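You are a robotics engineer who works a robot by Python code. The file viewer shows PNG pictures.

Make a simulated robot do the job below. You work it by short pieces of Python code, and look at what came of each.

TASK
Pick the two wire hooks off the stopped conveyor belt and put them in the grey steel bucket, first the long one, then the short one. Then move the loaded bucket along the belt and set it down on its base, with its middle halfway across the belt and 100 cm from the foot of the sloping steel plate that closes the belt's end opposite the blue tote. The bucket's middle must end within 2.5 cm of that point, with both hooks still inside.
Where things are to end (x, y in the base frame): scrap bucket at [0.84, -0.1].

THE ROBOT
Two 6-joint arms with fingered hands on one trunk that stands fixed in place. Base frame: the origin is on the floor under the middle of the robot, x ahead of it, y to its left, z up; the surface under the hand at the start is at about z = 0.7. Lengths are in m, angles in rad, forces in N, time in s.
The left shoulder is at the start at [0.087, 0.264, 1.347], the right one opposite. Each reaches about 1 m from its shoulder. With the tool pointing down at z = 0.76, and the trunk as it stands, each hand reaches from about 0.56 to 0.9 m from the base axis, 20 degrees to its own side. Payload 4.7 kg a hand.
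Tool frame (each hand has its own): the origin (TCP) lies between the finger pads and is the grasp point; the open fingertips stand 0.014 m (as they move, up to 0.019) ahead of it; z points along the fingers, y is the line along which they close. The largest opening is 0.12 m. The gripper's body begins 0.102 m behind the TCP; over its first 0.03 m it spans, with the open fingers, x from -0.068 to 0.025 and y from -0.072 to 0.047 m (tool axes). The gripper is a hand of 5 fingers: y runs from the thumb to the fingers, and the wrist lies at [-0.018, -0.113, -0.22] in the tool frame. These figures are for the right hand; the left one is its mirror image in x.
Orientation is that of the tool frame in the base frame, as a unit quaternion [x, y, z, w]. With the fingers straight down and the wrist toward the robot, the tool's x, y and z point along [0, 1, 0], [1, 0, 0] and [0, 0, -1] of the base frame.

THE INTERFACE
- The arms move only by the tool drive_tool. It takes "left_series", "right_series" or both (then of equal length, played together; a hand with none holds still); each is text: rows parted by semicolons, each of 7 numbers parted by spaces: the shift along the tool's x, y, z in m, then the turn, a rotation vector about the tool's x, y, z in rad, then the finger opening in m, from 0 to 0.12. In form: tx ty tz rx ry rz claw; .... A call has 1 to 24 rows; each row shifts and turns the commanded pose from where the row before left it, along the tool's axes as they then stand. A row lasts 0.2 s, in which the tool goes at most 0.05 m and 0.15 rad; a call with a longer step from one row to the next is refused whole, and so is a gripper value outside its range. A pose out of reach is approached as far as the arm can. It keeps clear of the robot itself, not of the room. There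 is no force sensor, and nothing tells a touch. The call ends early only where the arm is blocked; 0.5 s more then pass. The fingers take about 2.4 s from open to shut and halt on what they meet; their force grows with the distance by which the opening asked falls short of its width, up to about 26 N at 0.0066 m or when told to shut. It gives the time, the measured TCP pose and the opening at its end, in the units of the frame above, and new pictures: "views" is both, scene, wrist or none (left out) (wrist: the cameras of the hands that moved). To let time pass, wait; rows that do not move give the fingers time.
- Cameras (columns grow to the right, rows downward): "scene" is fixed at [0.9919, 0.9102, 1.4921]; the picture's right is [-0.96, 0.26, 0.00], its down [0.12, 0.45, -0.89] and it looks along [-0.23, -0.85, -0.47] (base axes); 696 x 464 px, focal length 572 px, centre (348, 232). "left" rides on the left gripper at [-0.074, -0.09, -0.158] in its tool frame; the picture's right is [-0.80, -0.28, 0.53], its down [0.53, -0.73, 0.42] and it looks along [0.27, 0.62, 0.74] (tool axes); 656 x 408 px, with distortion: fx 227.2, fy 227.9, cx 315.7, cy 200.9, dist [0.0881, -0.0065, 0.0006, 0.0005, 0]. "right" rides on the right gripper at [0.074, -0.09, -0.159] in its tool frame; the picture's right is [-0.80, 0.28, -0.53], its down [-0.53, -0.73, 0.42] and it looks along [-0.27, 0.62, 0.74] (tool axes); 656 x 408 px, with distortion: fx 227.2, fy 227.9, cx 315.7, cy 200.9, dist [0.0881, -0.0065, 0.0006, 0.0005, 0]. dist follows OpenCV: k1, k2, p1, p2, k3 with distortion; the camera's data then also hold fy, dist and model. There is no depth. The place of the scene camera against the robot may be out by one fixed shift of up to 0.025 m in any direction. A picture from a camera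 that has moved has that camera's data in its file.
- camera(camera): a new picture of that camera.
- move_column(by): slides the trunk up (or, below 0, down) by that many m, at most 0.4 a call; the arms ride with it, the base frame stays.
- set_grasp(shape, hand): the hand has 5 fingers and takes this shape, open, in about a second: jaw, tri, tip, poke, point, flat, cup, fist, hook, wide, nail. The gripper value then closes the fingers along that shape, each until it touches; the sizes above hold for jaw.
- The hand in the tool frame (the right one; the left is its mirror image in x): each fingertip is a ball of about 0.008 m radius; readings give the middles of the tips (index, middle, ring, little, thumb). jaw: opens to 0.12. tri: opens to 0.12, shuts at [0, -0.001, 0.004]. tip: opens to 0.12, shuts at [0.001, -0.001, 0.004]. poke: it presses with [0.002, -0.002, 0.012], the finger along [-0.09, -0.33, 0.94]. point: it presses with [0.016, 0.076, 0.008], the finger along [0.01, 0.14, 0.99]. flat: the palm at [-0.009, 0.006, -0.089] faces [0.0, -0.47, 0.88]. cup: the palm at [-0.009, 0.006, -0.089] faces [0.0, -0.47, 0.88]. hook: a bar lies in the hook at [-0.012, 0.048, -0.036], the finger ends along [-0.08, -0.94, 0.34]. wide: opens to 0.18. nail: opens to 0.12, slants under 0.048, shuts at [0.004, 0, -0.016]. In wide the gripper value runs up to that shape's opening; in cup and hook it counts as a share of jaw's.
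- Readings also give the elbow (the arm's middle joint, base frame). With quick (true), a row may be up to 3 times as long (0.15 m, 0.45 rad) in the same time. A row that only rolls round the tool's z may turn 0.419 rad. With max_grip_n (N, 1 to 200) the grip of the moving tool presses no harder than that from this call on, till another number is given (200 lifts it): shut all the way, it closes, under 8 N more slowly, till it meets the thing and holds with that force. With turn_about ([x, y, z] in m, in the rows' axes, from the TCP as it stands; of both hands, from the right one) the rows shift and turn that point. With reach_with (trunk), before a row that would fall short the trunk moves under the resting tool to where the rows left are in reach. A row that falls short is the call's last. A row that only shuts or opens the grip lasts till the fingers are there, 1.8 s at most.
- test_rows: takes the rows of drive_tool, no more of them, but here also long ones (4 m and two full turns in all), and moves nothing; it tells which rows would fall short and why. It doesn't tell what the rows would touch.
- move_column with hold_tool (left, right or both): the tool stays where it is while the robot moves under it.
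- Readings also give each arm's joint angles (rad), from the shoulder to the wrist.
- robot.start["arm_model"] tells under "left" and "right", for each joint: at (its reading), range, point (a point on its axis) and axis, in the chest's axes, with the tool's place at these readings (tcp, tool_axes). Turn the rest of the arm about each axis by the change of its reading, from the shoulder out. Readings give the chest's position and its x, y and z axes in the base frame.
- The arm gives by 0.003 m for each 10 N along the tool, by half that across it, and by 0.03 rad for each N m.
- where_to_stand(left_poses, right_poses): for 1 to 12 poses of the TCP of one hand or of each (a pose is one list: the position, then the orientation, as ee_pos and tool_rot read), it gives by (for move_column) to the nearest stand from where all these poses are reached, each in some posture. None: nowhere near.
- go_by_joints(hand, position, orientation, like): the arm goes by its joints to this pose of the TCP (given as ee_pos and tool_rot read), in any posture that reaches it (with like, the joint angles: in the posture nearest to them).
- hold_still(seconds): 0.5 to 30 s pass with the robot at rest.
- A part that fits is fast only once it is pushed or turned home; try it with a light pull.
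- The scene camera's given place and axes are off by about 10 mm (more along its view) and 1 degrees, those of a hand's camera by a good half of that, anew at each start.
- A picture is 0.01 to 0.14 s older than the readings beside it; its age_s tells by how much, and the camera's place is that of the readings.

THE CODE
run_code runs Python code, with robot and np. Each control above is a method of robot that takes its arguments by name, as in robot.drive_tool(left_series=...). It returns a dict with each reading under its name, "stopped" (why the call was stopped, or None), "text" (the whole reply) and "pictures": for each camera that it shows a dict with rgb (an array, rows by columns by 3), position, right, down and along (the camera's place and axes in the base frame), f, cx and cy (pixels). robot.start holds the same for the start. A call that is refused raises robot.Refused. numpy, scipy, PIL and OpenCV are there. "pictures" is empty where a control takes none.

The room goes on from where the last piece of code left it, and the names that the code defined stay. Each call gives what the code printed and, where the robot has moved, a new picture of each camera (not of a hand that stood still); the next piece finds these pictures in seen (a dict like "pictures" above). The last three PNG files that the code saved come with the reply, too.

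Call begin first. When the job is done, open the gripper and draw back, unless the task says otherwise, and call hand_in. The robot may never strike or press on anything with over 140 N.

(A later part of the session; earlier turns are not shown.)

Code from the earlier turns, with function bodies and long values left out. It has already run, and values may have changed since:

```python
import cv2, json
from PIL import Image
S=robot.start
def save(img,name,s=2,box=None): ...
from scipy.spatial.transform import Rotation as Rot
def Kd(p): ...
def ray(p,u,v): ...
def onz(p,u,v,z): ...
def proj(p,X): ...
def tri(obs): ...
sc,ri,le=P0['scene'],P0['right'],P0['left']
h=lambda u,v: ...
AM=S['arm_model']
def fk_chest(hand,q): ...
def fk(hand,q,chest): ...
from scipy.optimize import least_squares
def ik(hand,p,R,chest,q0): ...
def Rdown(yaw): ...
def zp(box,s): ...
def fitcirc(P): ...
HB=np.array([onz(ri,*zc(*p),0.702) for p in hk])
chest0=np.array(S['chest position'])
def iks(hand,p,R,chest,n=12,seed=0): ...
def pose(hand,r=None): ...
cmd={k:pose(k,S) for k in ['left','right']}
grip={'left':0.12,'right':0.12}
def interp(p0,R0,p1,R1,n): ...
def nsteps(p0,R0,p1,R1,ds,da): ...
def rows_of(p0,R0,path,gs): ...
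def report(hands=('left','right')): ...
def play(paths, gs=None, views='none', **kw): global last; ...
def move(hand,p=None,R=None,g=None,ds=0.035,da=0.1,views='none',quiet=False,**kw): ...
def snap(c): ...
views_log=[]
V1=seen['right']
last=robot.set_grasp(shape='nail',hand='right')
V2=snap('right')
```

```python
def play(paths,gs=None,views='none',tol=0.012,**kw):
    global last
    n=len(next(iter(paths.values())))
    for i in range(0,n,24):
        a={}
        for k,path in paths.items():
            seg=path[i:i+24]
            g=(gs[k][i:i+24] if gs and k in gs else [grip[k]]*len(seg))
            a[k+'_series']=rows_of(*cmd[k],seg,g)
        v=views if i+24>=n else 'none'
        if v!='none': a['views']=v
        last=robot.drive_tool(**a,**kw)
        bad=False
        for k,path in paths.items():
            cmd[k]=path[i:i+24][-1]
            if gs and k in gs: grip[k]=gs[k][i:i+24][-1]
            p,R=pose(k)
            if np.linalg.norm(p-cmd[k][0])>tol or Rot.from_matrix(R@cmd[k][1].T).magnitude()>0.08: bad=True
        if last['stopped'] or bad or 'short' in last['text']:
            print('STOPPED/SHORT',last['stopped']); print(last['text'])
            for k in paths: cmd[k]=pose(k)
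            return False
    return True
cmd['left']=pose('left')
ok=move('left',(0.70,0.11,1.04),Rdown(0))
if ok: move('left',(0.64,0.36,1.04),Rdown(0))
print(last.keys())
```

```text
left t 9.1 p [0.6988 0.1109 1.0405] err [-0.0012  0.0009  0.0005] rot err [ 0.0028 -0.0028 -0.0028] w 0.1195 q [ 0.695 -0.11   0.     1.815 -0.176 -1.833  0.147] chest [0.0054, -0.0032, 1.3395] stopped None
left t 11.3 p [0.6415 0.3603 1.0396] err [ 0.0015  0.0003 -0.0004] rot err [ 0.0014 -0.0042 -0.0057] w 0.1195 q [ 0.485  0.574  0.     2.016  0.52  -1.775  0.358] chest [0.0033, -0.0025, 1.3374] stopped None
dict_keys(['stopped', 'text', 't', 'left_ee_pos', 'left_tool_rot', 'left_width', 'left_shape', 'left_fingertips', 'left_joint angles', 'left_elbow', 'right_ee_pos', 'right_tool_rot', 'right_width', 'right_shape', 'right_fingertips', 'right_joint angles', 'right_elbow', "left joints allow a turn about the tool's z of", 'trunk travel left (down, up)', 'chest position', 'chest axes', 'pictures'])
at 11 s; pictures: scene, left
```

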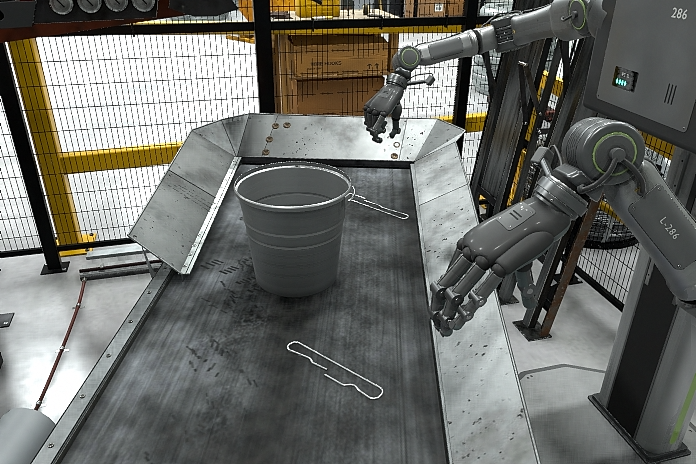

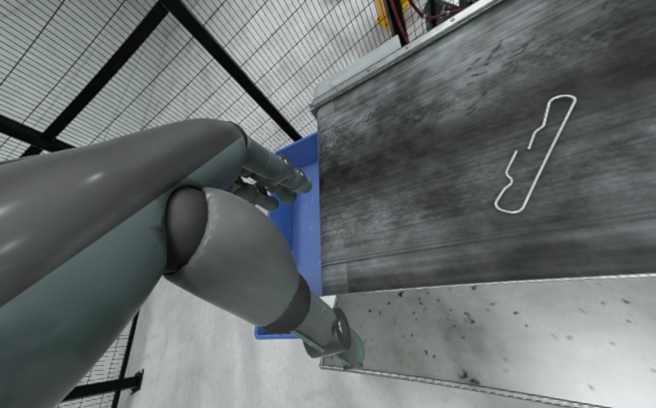

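```python
VL1=seen['left']
def view(hand):
    global last
    r=robot.camera(camera=hand); p=dict(r['pictures'][hand])
    rr=r if hand+'_ee_pos' in r else last
    p['tcp']=pose(hand,rr); p['tips']=np.array(rr[hand+'_fingertips']) if hand+'_fingertips' in rr else None
    return p
VR=[]
v=dict(ri); v['tcp']=pose('right',S); VR.append(v)
VR.append(view('right'))
for p,yaw in [((0.54,-0.72,0.88),35),((0.56,-0.72,0.86),0),((0.50,-0.70,0.84),-20),((0.52,-0.64,0.84),60),((0.46,-0.63,0.80),35)]:
    q,e=ik('right',np.array(p),Rdown(yaw),chest0,last['right_joint angles'])
    if e>1e-3: print('skip',p,yaw,e); continue
    if not move('right',p,Rdown(yaw)): break
    robot.hold_still(seconds=0.5)
    VR.append(view('right'))
ims=[v['rgb'] for v in VR[1:]]
while len(ims)%2: ims.append(ims[-1]*0)
Image.fromarray(np.vstack([np.hstack(ims[i:i+2]) for i in range(0,len(ims),2)])).save('a.png')
```

```text
right t 12.9 p [ 0.5382 -0.721   0.8829] err [-0.0018 -0.001   0.0029] rot err [0.0081 0.0026 0.004 ] w 0.0448 q [ 0.218  1.073  0.     0.986  1.649 -1.206 -1.197] chest [0.0049, -0.002, 1.3384] stopped None
right t 15.4 p [ 0.5584 -0.7212  0.862 ] err [-0.0016 -0.0012  0.002 ] rot err [ 0.0028  0.0028 -0.    ] w 0.0448 q [ 0.093  1.035  0.     1.257  1.227 -0.874 -0.319] chest [0.0047, -0.002, 1.3384] stopped None
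right t 17.2 p [ 0.4984 -0.7006  0.8426] err [-0.0016 -0.0006  0.0026] rot err [ 0.0023 -0.0033 -0.0019] w 0.0448 q [-0.119  1.037  0.     1.557  0.798 -0.836  0.41 ] chest [0.0033, -0.0003, 1.3397] stopped None
right t 21.0 p [ 0.5184 -0.6399  0.8432] err [-0.0016  0.0001  0.0032] rot err [ 0.0053 -0.0035  0.0016] w 0.0448 q [ 0.211  0.969  0.     1.075  1.6   -1.393 -1.482] chest [0.0047, -0.0028, 1.3389] stopped None
right t 23.1 p [ 0.4587 -0.6318  0.8043] err [-0.0013 -0.0018  0.0043] rot err [ 0.0018 -0.0009 -0.0005] w 0.0448 q [-0.105  0.997  0.     1.393  1.573 -0.963 -1.019] chest [0.0043, -0.0016, 1.3376] stopped None
at 24 s; pictures: scene, right, a.png
```

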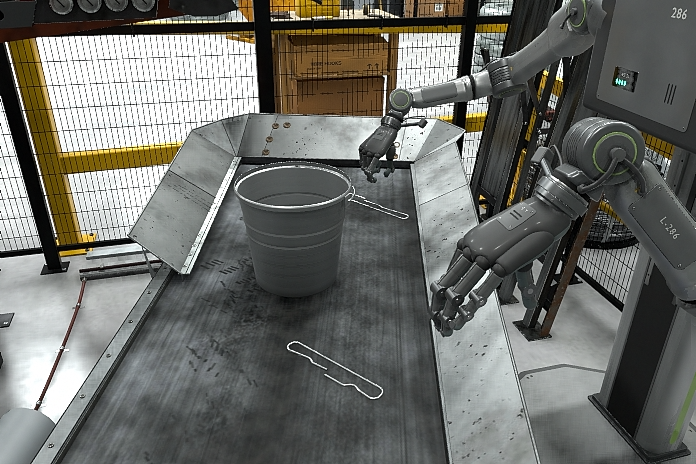

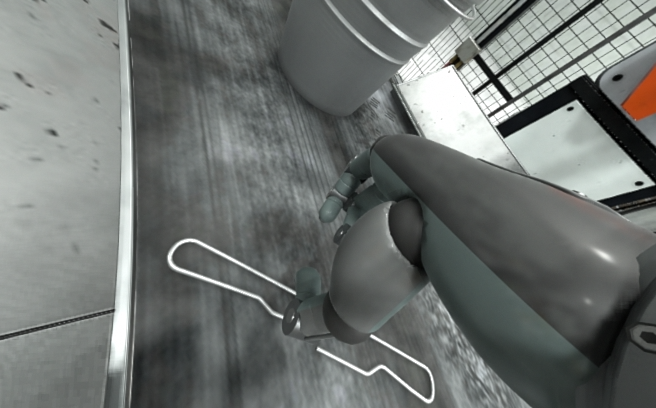

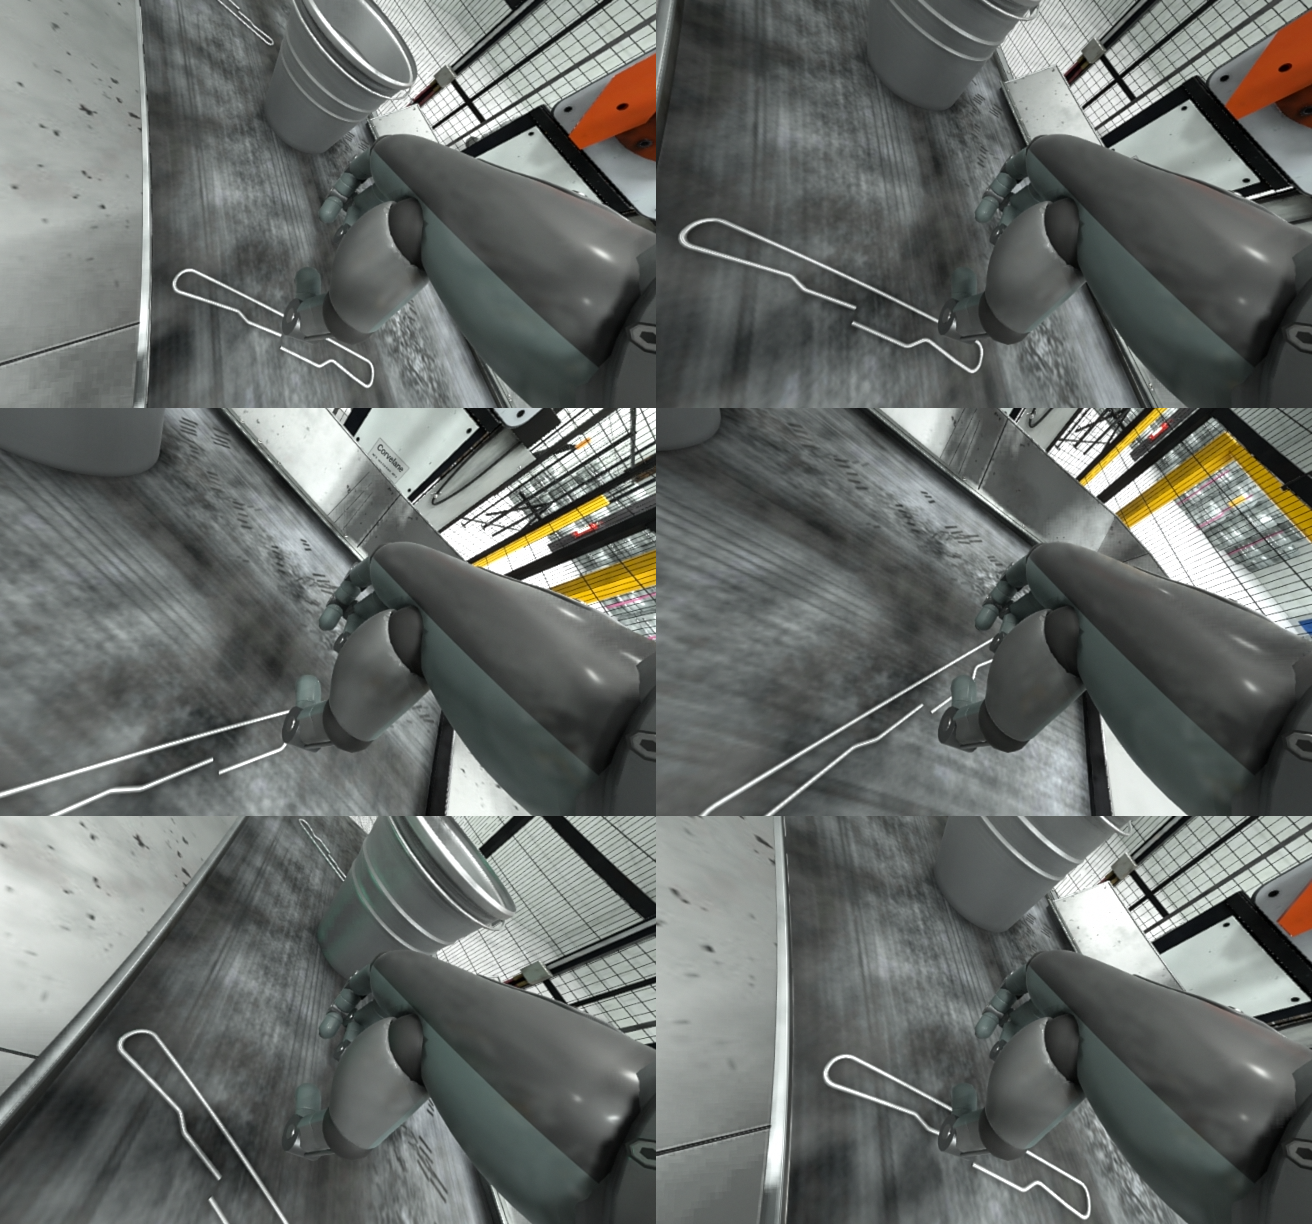

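```python
from scipy import ndimage as ndi
def ridges(rgb,sig=1.2,thr=10,minv=150):
    g=rgb.astype(float).mean(2)
    gx=ndi.gaussian_filter(g,sig,order=(0,1));gy=ndi.gaussian_filter(g,sig,order=(1,0))
    xx=ndi.gaussian_filter(g,sig,order=(0,2));yy=ndi.gaussian_filter(g,sig,order=(2,0));xy=ndi.gaussian_filter(g,sig,order=(1,1))
    tr=(xx+yy)/2;d=np.sqrt(((xx-yy)/2)**2+xy**2);l=tr-d
    ang=0.5*np.arctan2(2*xy,xx-yy)+np.pi/2; nx,ny=np.cos(ang),np.sin(ang)
    t=-(gx*nx+gy*ny)/np.where(np.abs(l)<1e-6,-1e-6,l)
    m=(l<-thr)&(np.abs(t*nx)<=.5)&(np.abs(t*ny)<=.5)&(g>minv)
    v,u=np.nonzero(m); return np.c_[u+(t*nx)[m],v+(t*ny)[m]]
def normpts(p,uv):
    K,d=Kd(p)
    n=cv2.undistortPointsIter(np.array(uv,float).reshape(-1,1,2),K,d,None,None,(cv2.TERM_CRITERIA_COUNT|cv2.TERM_CRITERIA_EPS,50,1e-10))[:,0]
    return np.c_[n,np.ones(len(n))]
def camR(p): 
    return Rot.from_matrix(np.stack([p['right'],p['down'],p['along']],1)).as_matrix()
def corr(p,dl):
    R=camR(p); q=dict(p); q['position']=np.array(p['position'])+R@dl[:3]
    R2=R@Rot.from_rotvec(dl[3:6]).as_matrix(); q['right'],q['down'],q['along']=R2[:,0],R2[:,1],R2[:,2]; return q
def back(p,n,z):
    r=n@camR(p).T; o=np.array(p['position']); t=(z-o[2])/r[:,2]; return o+r*t[:,None],t
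def segdist(X,V):
    a=V[:-1];b=V[1:];ab=b-a
    t=np.clip(((X[:,None]-a)*ab).sum(2)/(ab**2).sum(1),0,1)
    D=X[:,None]-(a+t[...,None]*ab); d=np.linalg.norm(D,axis=2); i=d.argmin(1); k=np.arange(len(X))
    s=np.sign(ab[i,0]*D[k,i,1]-ab[i,1]*D[k,i,0]); return d[k,i]*s
# initial polyline
V0=HB[[7,6,5,4,3,2,1,13,12,11,10,9,8],:2]
obs=[]
cols=[(255,0,0),(0,255,0),(0,128,255),(255,255,0),(255,0,255),(0,255,255),(255,255,255)]
def plot_top(sets,c,half=0.22,px=3000,name='a.png',poly=None):
    N=int(2*half*px); im=np.zeros((N,N,3),np.uint8)
    f=lambda x:(int(N/2-(x[1]-c[1])*px),int(N/2-(x[0]-c[0])*px))
    for X,col in zip(sets,cols*3):
        for x in X: cv2.circle(im,f(x),1,col,-1)
    if poly is not None:
        for a,b in zip(poly[:-1],poly[1:]): cv2.line(im,f(a),f(b),(160,160,160),1)
    Image.fromarray(im).save(name)
sets=[]
for v in VR:
    uv=ridges(v['rgb']); n=normpts(v,uv); X,t=back(v,n,0.702)
    m=(t>0)&(np.abs(segdist(X[:,:2],V0))<0.014)
    obs.append((v,n[m],uv[m])); sets.append(X[m]); print(m.sum())
plot_top(sets,(0.49,-0.71),poly=V0)
```

```text
285
452
680
555
643
532
559
at 24 s; pictures: a.png
```

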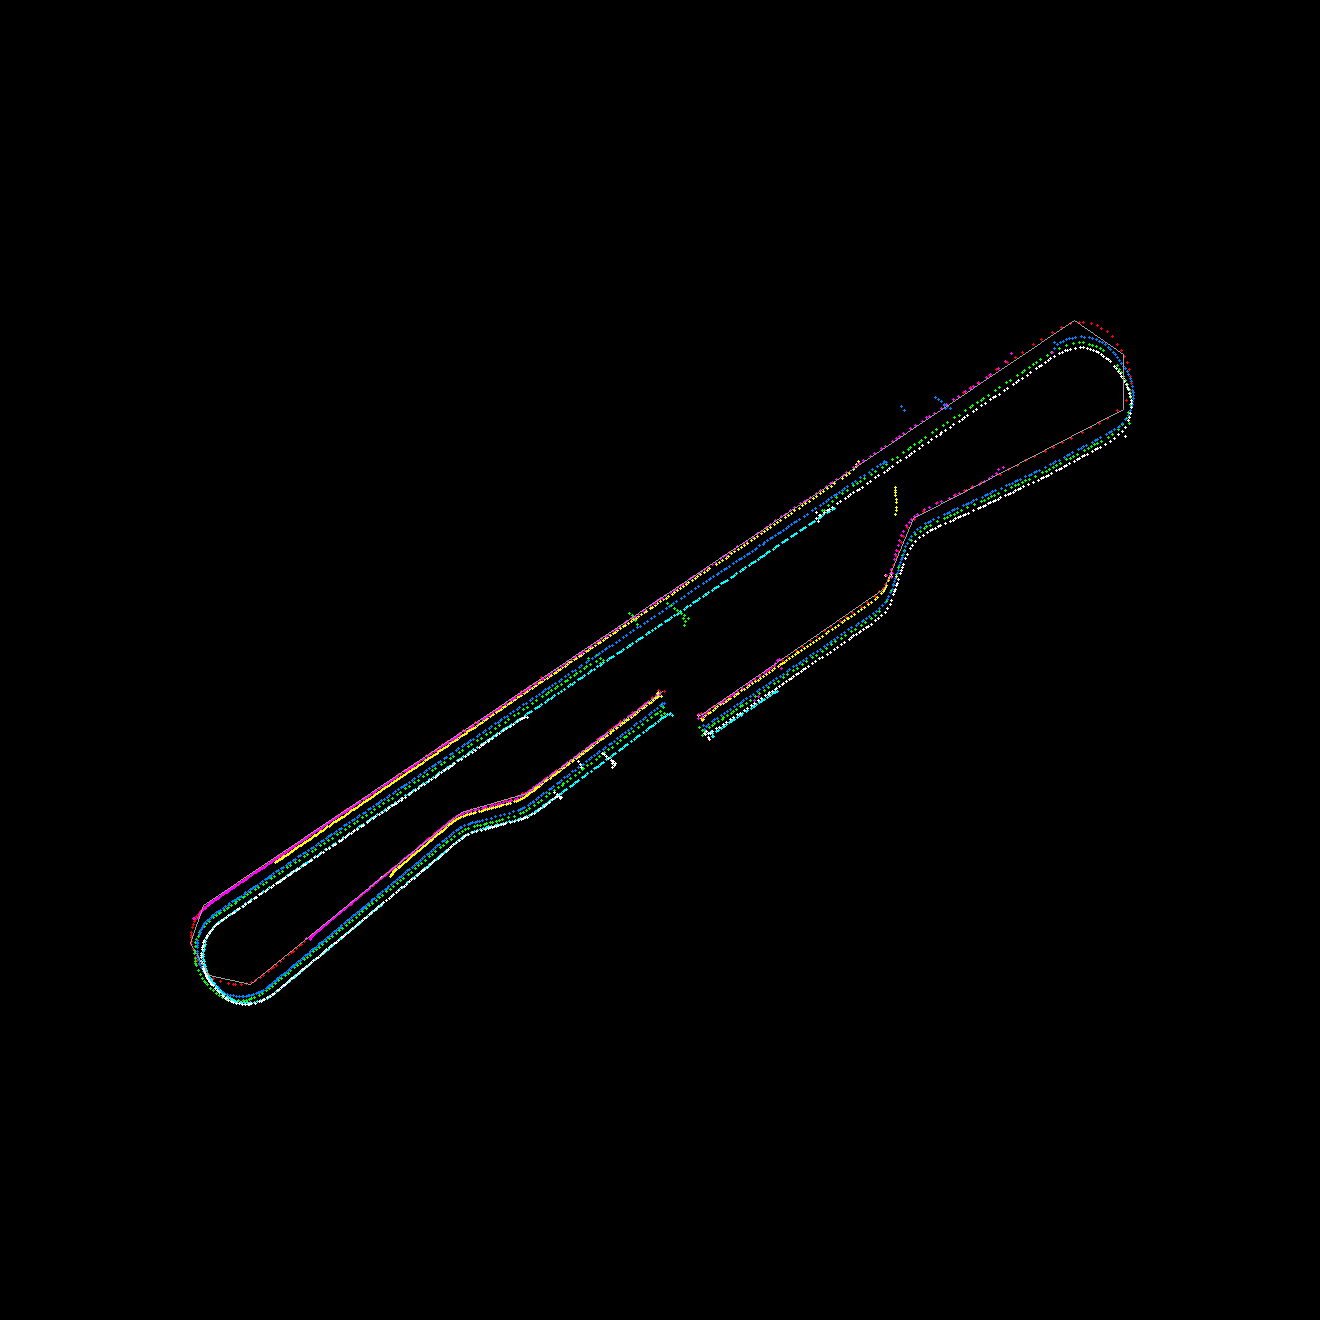

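```python
c0=np.array([0.49,-0.71]); fp=lambda u,v:np.array([c0[0]-(v-660)/3000,c0[1]-(u-660)/3000])
Vi=np.array([fp(*p) for p in [(664,705),(527,806),(463,827),(268,990),(245,999),(220,995),(202,978),(196,950),(207,922),(1058,345),(1083,338),(1108,348),(1127,372),(1131,400),(1120,425),(915,533),(887,607),(703,728)]])
def fit_hook(obs,Vi,z0=0.702,dl0=np.zeros(6),sp=0.005,sr=0.01,verbose=True,extra=None):
    nv=len(obs); nV=len(Vi)
    def unpack(x): return x[:6],x[6],x[7:7+2*nV].reshape(-1,2),x[7+2*nV:].reshape(nv,6)
    def f(x):
        dl,z,V,pv=unpack(x); r=[]
        for (v,n,uv),e in zip(obs,pv):
            X,t=back(corr(v,dl+e),n[::3],z); d=segdist(X[:,:2],V)/t*227/0.5
            r.append(np.sign(d)*np.sqrt(2*(np.sqrt(1+d*d)-1))*0.5)
        r+=[(dl[:3]-dl0[:3])/sp,(dl[3:]-dl0[3:])/sr,(V-Vi).ravel()/0.01,(pv[:,:3]/0.0005).ravel(),(pv[:,3:]/0.0012).ravel()]
        if extra: r.append(extra(dl))
        return np.concatenate(r)
    x0=np.r_[dl0,z0,Vi.ravel(),np.zeros(6*nv)]
    s=least_squares(f,x0,x_scale=0.003,max_nfev=25)
    cov=np.linalg.inv(s.jac.T@s.jac)
    dl,z,V,pv=unpack(s.x)
    if verbose: print('dl',dl,'z',z,'sd',np.sqrt(np.diag(cov))[:7],'cost',s.cost); print(pv)
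    return dl,z,V,pv
dlR,zB,VB,pv=fit_hook(obs,Vi)
plot_top([back(corr(v,dlR),n,zB)[0] for v,n,uv in obs],c0,poly=VB)
print(VB)
def draw_tips(v,dl,name,box=(250,150,410,350),s=6,pts=None):
    im=cv2.resize(v['rgb'][box[1]:box[3],box[0]:box[2]],None,fx=s,fy=s,interpolation=cv2.INTER_CUBIC)
    p,R=v['tcp']
    for d,col in [(np.zeros(6),(255,0,0)),(dl,(0,255,0))]:
        vv=corr(v,d)
        for t in v['tips'][[0,4]]:
            X=p+R@t; o=vv['position']; a=(X-o)/np.linalg.norm(X-o); e1=np.cross(a,[0,0,1.]);e1/=np.linalg.norm(e1);e2=np.cross(a,e1)
            C=[X+0.008*(np.cos(w)*e1+np.sin(w)*e2) for w in np.linspace(0,2*np.pi,40)]
            uv=(proj(vv,C)-box[:2]+.5)*s-.5
            cv2.polylines(im,[uv.round().astype(np.int32)],True,col,1)
    if pts is not None:
        uv=(proj(corr(v,dl),pts)-box[:2]+.5)*s-.5
        cv2.polylines(im,[uv.round().astype(np.int32)],False,(255,255,0),1)
    Image.fromarray(im).save(name)
draw_tips(VR[3],dlR,'b.png')
```

```text
dl [ 0.0046  0.0007  0.0029 -0.0032 -0.0076 -0.0083] z 0.6980026577282762 sd [0.0028 0.0024 0.0038 0.0025 0.0034 0.0037 0.0052] cost 43.48239097892115
[[-0.0002 -0.     -0.     -0.     -0.0005  0.0006]
 [ 0.0002  0.0001  0.     -0.0001  0.0002 -0.0006]
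 [-0.0001  0.0003 -0.     -0.0003 -0.0002 -0.0004]
 [-0.      0.0001 -0.0001 -0.0004  0.0002  0.0003]
 [ 0.0001  0.0002  0.0001 -0.0003  0.0003 -0.0001]
 [-0.     -0.0001  0.      0.0005 -0.0003 -0.0007]
 [ 0.0001 -0.0006  0.      0.0005  0.0003  0.0008]]
[[ 0.4788 -0.7167]
 [ 0.4427 -0.6693]
 [ 0.4365 -0.6481]
 [ 0.38   -0.5809]
 [ 0.3784 -0.573 ]
 [ 0.3806 -0.5669]
 [ 0.3874 -0.5609]
 [ 0.3953 -0.5588]
 [ 0.4039 -0.5616]
 [ 0.5967 -0.842 ]
 [ 0.6031 -0.8519]
 [ 0.6017 -0.862 ]
 [ 0.589  -0.8727]
 [ 0.5775 -0.8725]
 [ 0.5699 -0.8645]
 [ 0.5373 -0.7985]
 [ 0.5126 -0.7904]
 [ 0.467  -0.7245]]
at 24 s; pictures: a.png, b.png
```

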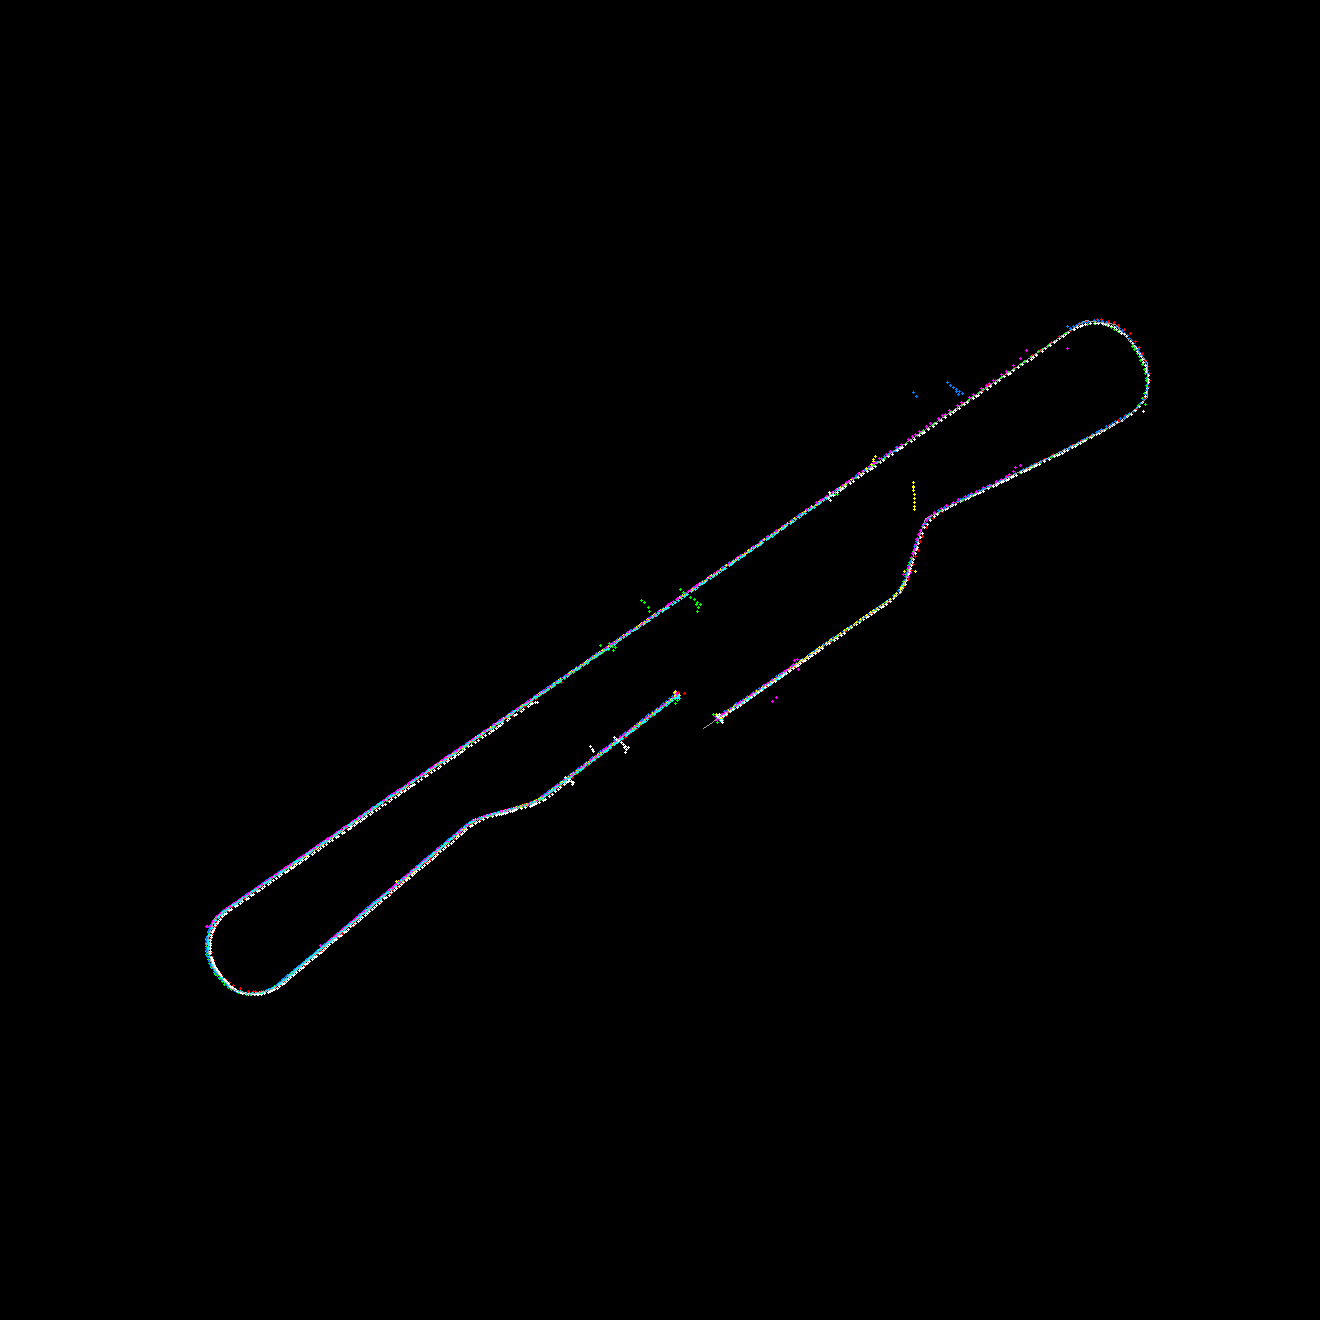

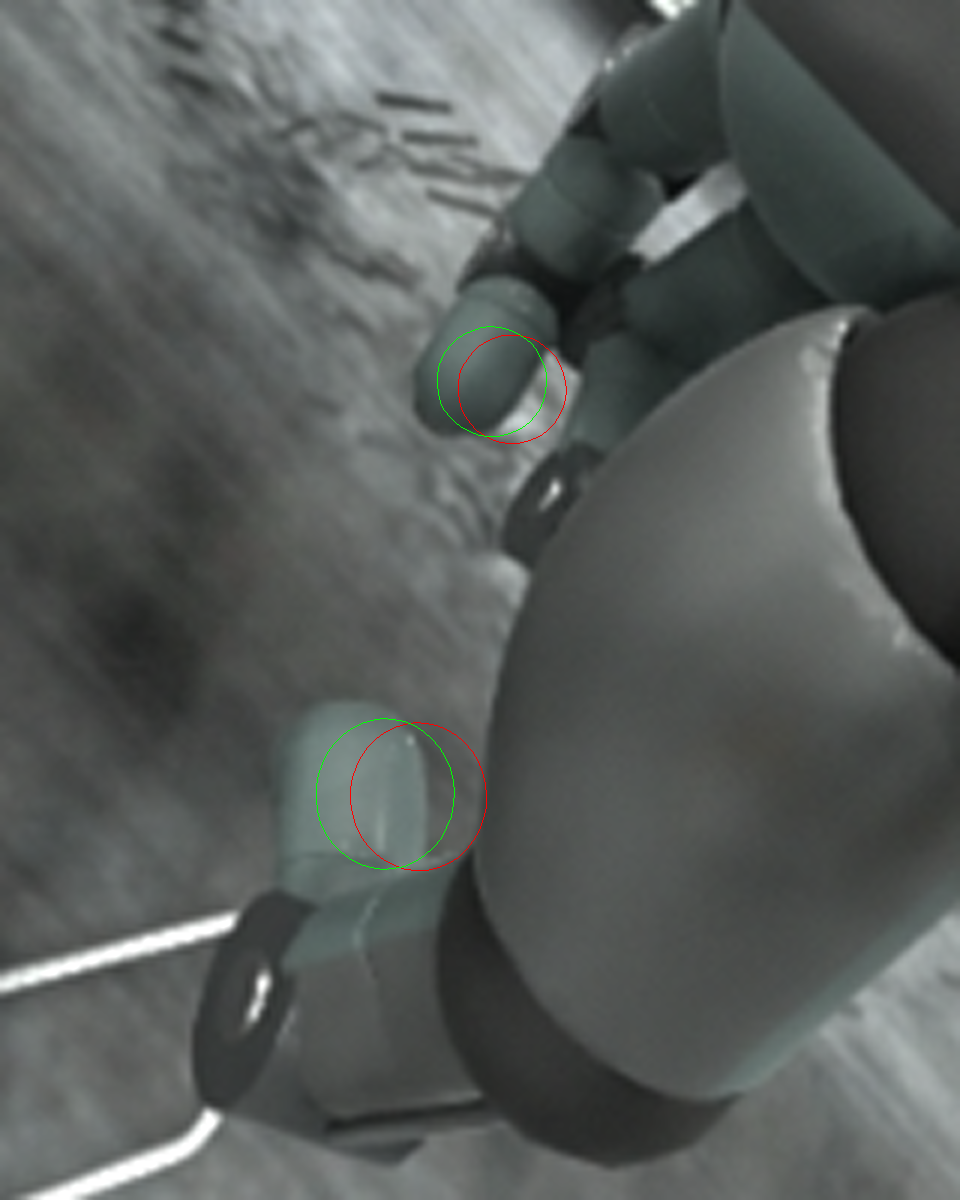

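```python
zt=zp((250,150),6)
tipobs=np.array([zt(470,378),zt(352,778)])
v3=VR[3]
def extraR(dl):
    p,R=v3['tcp']; X=p+v3['tips'][[0,4]]@R.T
    return ((proj(corr(v3,dl),X)-tipobs)/1.5).ravel()
dlR,zB,VB,pv=fit_hook(obs,Vi,extra=extraR)
print(VB)
draw_tips(VR[3],dlR,'b.png')
# wire thickness
v=corr(VR[6],dlR); g=VR[6]['rgb'].astype(float).mean(2)
a,b=VB[8],VB[9]; d=(b-a)/np.linalg.norm(b-a); nrm=np.array([-d[1],d[0]])
print('dir',d,np.degrees(np.arctan2(nrm[1],nrm[0])),'len',(VB@d).max()-(VB@d).min())
for s in [0.02,0.04,0.06]:
    X=np.array([[*(a+d*s+nrm*w),zB] for w in np.arange(-0.006,0.0061,0.001)]); uv=proj(v,X)
    print(ndi.map_coordinates(g,[uv[:,1],uv[:,0]],order=1).round())
print(np.c_[(VB-a)@d,(VB-a)@nrm])
```

```text
dl [ 0.0073  0.0003 -0.001  -0.0018 -0.0064 -0.0059] z 0.7025134644787345 sd [0.0009 0.0009 0.0017 0.0023 0.0032 0.0034 0.0019] cost 46.10263785189004
[[-0.0001  0.     -0.     -0.0003 -0.0003  0.0004]
 [ 0.0001  0.0001  0.     -0.0001  0.0001 -0.0006]
 [-0.0002  0.0003 -0.     -0.0004 -0.0004 -0.0005]
 [ 0.      0.      0.     -0.0003  0.0003  0.0004]
 [ 0.0001 -0.      0.0002  0.0001  0.0004  0.    ]
 [-0.0002 -0.0001 -0.0001  0.0005 -0.0008 -0.0006]
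 [ 0.     -0.0007  0.0001  0.0008  0.0003  0.0008]]
[[ 0.4783 -0.7173]
 [ 0.4424 -0.67  ]
 [ 0.4363 -0.6487]
 [ 0.3796 -0.5812]
 [ 0.3785 -0.5734]
 [ 0.3807 -0.5676]
 [ 0.3875 -0.5616]
 [ 0.3951 -0.5597]
 [ 0.4036 -0.5619]
 [ 0.5959 -0.8425]
 [ 0.6024 -0.8527]
 [ 0.6011 -0.8629]
 [ 0.5885 -0.8734]
 [ 0.577  -0.8735]
 [ 0.5692 -0.8653]
 [ 0.5367 -0.7993]
 [ 0.5121 -0.7912]
 [ 0.4664 -0.7249]]
dir [ 0.5652 -0.8249] 34.41876234703727 len 0.3708011204262791
[ 85.  84.  94. 137. 213. 253. 232. 154. 100.  94.  96.  95.  94.]
[ 84.  79.  89. 142. 218. 253. 222. 145.  99.  91.  91.  92.  95.]
[ 82.  79.  86. 131. 209. 241. 206. 137.  96.  93.  93.  93.  93.]
[[ 0.1704 -0.0262]
 [ 0.1112 -0.0291]
 [ 0.0901 -0.0221]
 [ 0.0024 -0.0307]
 [-0.0047 -0.0272]
 [-0.0083 -0.0221]
 [-0.0094 -0.0131]
 [-0.0067 -0.0058]
 [ 0.      0.    ]
 [ 0.3402 -0.    ]
 [ 0.3523 -0.0004]
 [ 0.3599 -0.0072]
 [ 0.3614 -0.0235]
 [ 0.355  -0.033 ]
 [ 0.3439 -0.0349]
 [ 0.2711 -0.0243]
 [ 0.2505 -0.0401]
 [ 0.17   -0.0403]]
at 24 s; pictures: b.png
```

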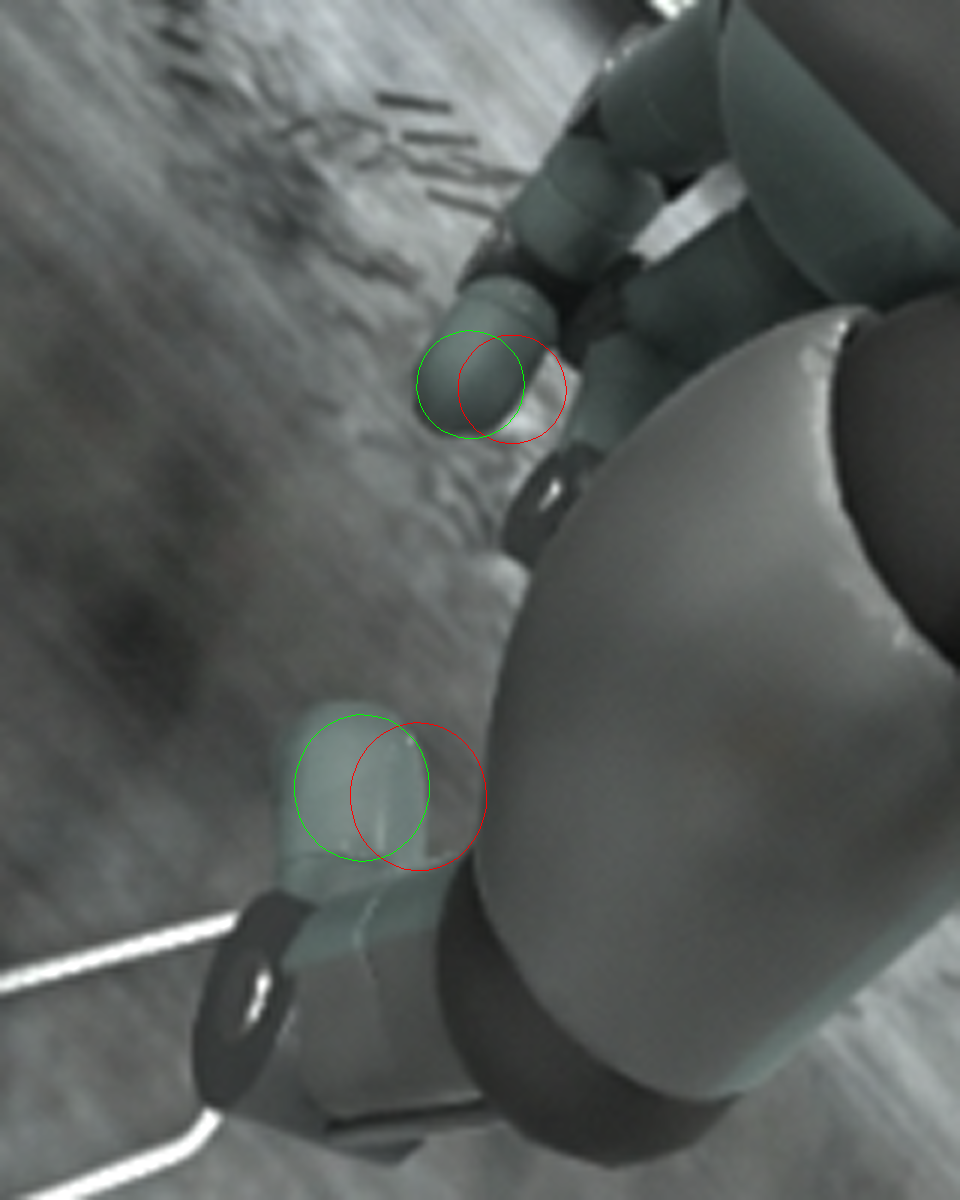

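```python
aB,dB,nB=a.copy(),d.copy(),nrm.copy()
for g in [0.026,0.034,0.038]:
    move('right',g=g,quiet=True); print(g,last['right_width'],last['right_fingertips'][0],last['right_fingertips'][4])
sG=0.076
G=aB+dB*sG+nB*(-0.0235/2); RG=Rdown(37.2)
print(G)
def servo(hand,p,R,n=2,tol=0.0008,**kw):
    # correct the commanded pose so that the measured one is p,R
    for i in range(n):
        pm,Rm=pose(hand); e=np.array(p)-pm; er=R@Rm.T
        if np.linalg.norm(e)<tol and Rot.from_matrix(er).magnitude()<0.004: break
        move(hand,cmd[hand][0]+e,er@cmd[hand][1],quiet=True,**kw)
    pm,Rm=pose(hand); print('servo',hand,pm,pm-p,Rot.from_matrix(Rm@R.T).as_rotvec())
tp=np.array(last['right_fingertips'])[[0,4]].mean(0); off=RG@np.array([tp[0],tp[1],0])
PG=np.array([G[0],G[1],0])-off
move('right',PG+[0,0,0.72],RG,ds=0.02)
servo('right',PG+[0,0,0.72],RG)
v=view('right'); 
draw_tips(v,dlR,'b.png',box=(200,150,420,350),s=5,pts=np.c_[VB,np.full(len(VB),zB)])
```

```text
0.026 0.0264 [0.0029, 0.0208, -0.015] [0.0017, -0.0227, -0.0169]
0.034 0.0341 [0.0027, 0.025, -0.0148] [0.0021, -0.0265, -0.0158]
0.038 0.0379 [0.0014, 0.0276, -0.0147] [0.0019, -0.0276, -0.0164]
[ 0.4368 -0.6312]
right t 27.9 p [ 0.4357 -0.6335  0.7226] err [-0.0021 -0.0009  0.0026] rot err [ 0.0063 -0.0009  0.0032] w 0.0384 q [-0.075  0.869  0.     1.189  1.587 -0.97  -1.281] chest [0.0043, -0.0015, 1.3376] stopped None
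servo right [ 0.4378 -0.6328  0.7197] [-0.     -0.0002 -0.0003] [-0.0027  0.0036 -0.0058]
at 29 s; pictures: scene, right, b.png
```

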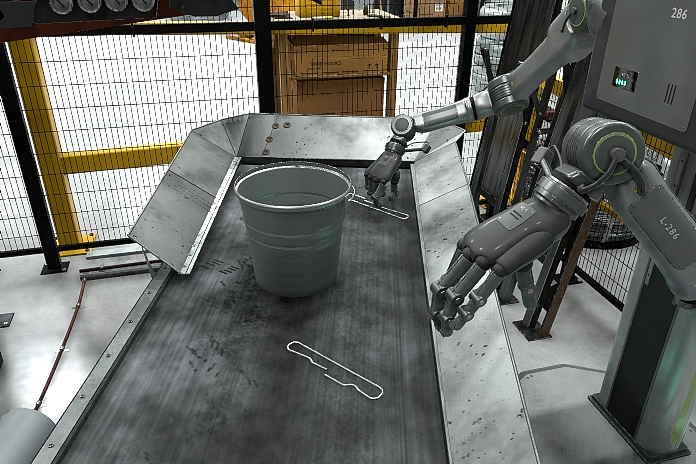

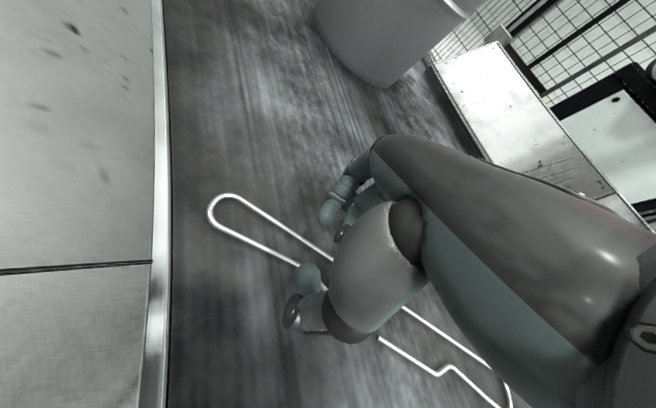

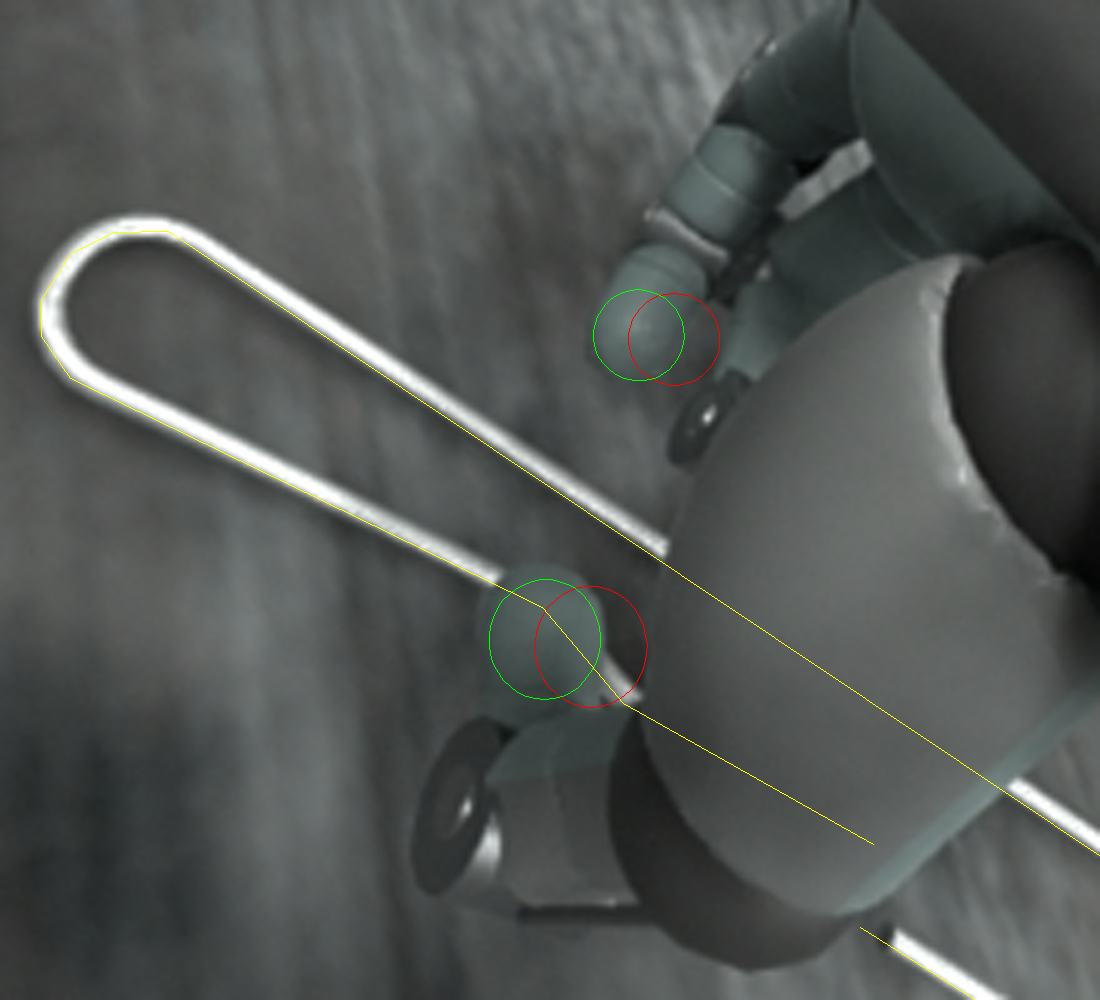

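```python
move('right',cmd['right'][0]+np.r_[nB*0.001,0]+[0,0,-0.016],ds=0.008)
def step_down(hand,n,dz=0.002):
    for i in range(n):
        move(hand,cmd[hand][0]+[0,0,-dz],quiet=True)
        p,R=pose(hand); t=np.array(last[hand+'_fingertips'])[[0,4]]
        print('cmd z %.4f'%cmd[hand][0][2],'p',p,'err',p-cmd[hand][0],'rot',Rot.from_matrix(R@cmd[hand][1].T).as_rotvec(),'tips',t.ravel(),'tipz',(p+t@R.T)[:,2],last[hand+'_width'])
step_down('right',5)
v=view('right'); 
draw_tips(v,dlR,'b.png',box=(200,150,420,350),s=5,pts=np.c_[VB,np.full(len(VB),zB)])
```

```text
right t 30.2 p [ 0.4385 -0.6323  0.7038] err [-0.0014 -0.0006  0.0017] rot err [0.0027 0.0054 0.0006] w 0.0384 q [-0.054  0.84   0.     1.136  1.567 -0.965 -1.309] chest [0.0043, -0.0015, 1.3376] stopped None
cmd z 0.7001 p [ 0.4367 -0.6345  0.7031] err [-0.0032 -0.0028  0.003 ] rot [0.0027 0.0054 0.0006] tips [ 0.0014  0.0276 -0.0147  0.0012 -0.0289 -0.016 ] tipz [0.7177 0.7192] 0.0384
cmd z 0.6981 p [ 0.4374 -0.6315  0.7007] err [-0.0025  0.0002  0.0026] rot [0.0027 0.0054 0.0006] tips [ 0.0014  0.0276 -0.0147  0.0012 -0.0289 -0.016 ] tipz [0.7153 0.7168] 0.0384
cmd z 0.6961 p [ 0.4362 -0.6323  0.6997] err [-0.0037 -0.0006  0.0036] rot [0.0027 0.0054 0.0006] tips [ 0.0014  0.0276 -0.0147  0.0012 -0.0289 -0.016 ] tipz [0.7143 0.7158] 0.0384
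cmd z 0.6941 p [ 0.4375 -0.6332  0.6963] err [-0.0024 -0.0015  0.0022] rot [0.0027 0.0054 0.0006] tips [ 0.0014  0.0276 -0.0147  0.0012 -0.0289 -0.016 ] tipz [0.7109 0.7124] 0.0384
cmd z 0.6921 p [ 0.4353 -0.6323  0.6947] err [-0.0046 -0.0006  0.0026] rot [0.0027 0.0054 0.0006] tips [ 0.0014  0.0276 -0.0147  0.0012 -0.0289 -0.016 ] tipz [0.7093 0.7108] 0.0384
at 33 s; pictures: scene, right, b.png
```

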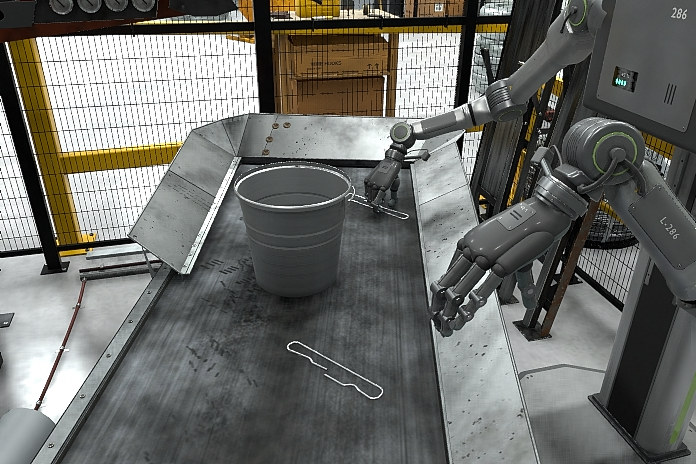

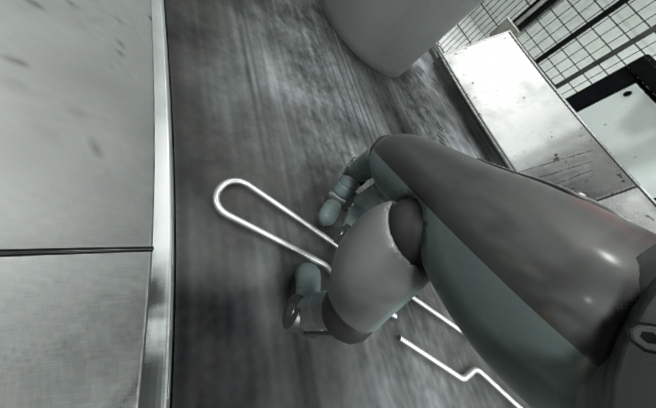

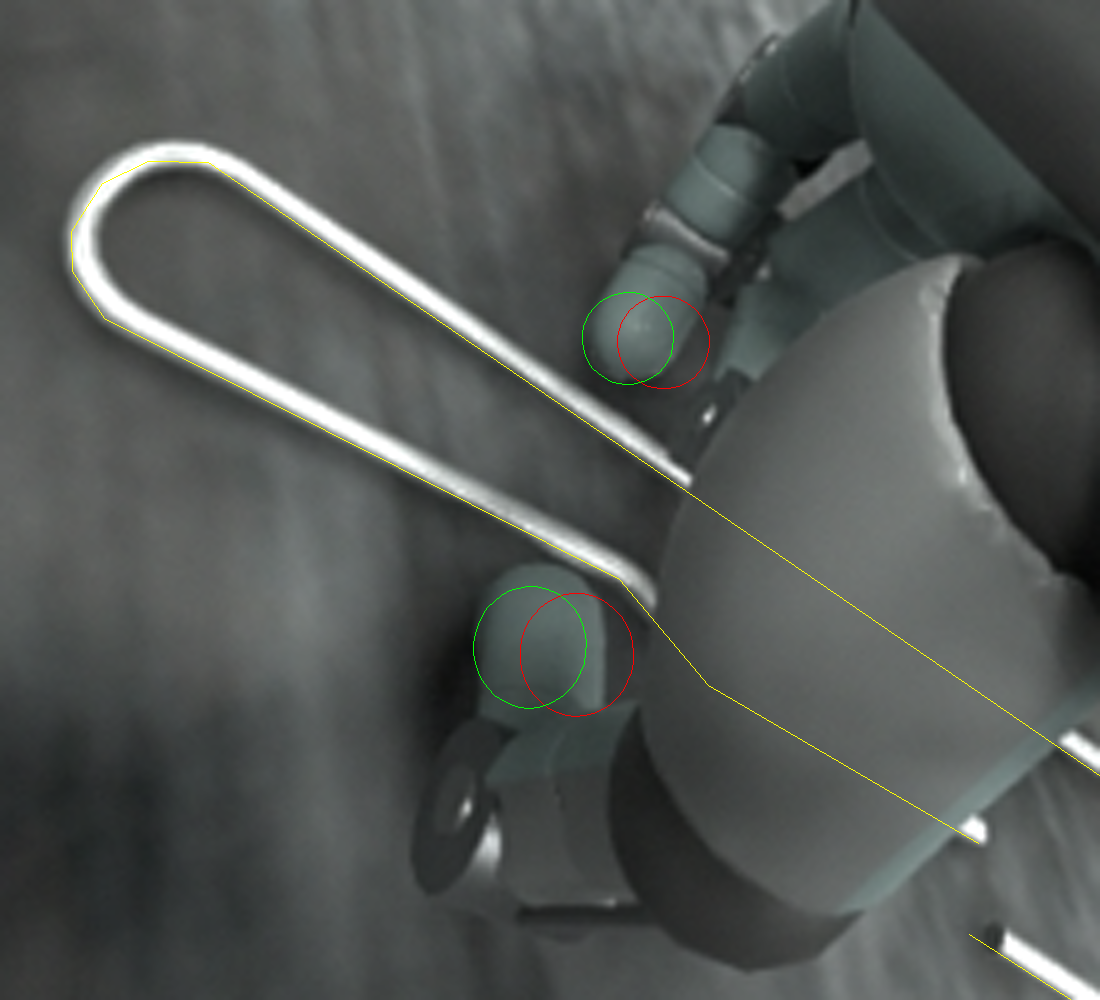

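```python
move('right',cmd['right'][0]+np.r_[nB*0.001,0],quiet=True)
step_down('right',3,0.0015)
v=view('right'); 
draw_tips(v,dlR,'b.png',box=(200,150,420,350),s=5,pts=np.c_[VB,np.full(len(VB),zB)])
```

```text
cmd z 0.6906 p [ 0.4372 -0.6317  0.6939] err [-0.0035 -0.0006  0.0033] rot [-0.      0.0045  0.0006] tips [ 0.0014  0.0276 -0.0147  0.0012 -0.0289 -0.016 ] tipz [0.7085 0.71  ] 0.0384
cmd z 0.6891 p [ 0.4376 -0.6313  0.6935] err [-0.0031 -0.0002  0.0044] rot [0.0018 0.0036 0.0006] tips [ 0.002   0.0266 -0.0161  0.0012 -0.0289 -0.016 ] tipz [0.7095 0.7096] 0.0383
cmd z 0.6876 p [ 0.4375 -0.6317  0.6933] err [-0.0032 -0.0006  0.0057] rot [0.0018 0.0036 0.0033] tips [ 0.002   0.0266 -0.0161  0.0012 -0.0289 -0.016 ] tipz [0.7093 0.7094] 0.0383
at 35 s; pictures: scene, b.png
```

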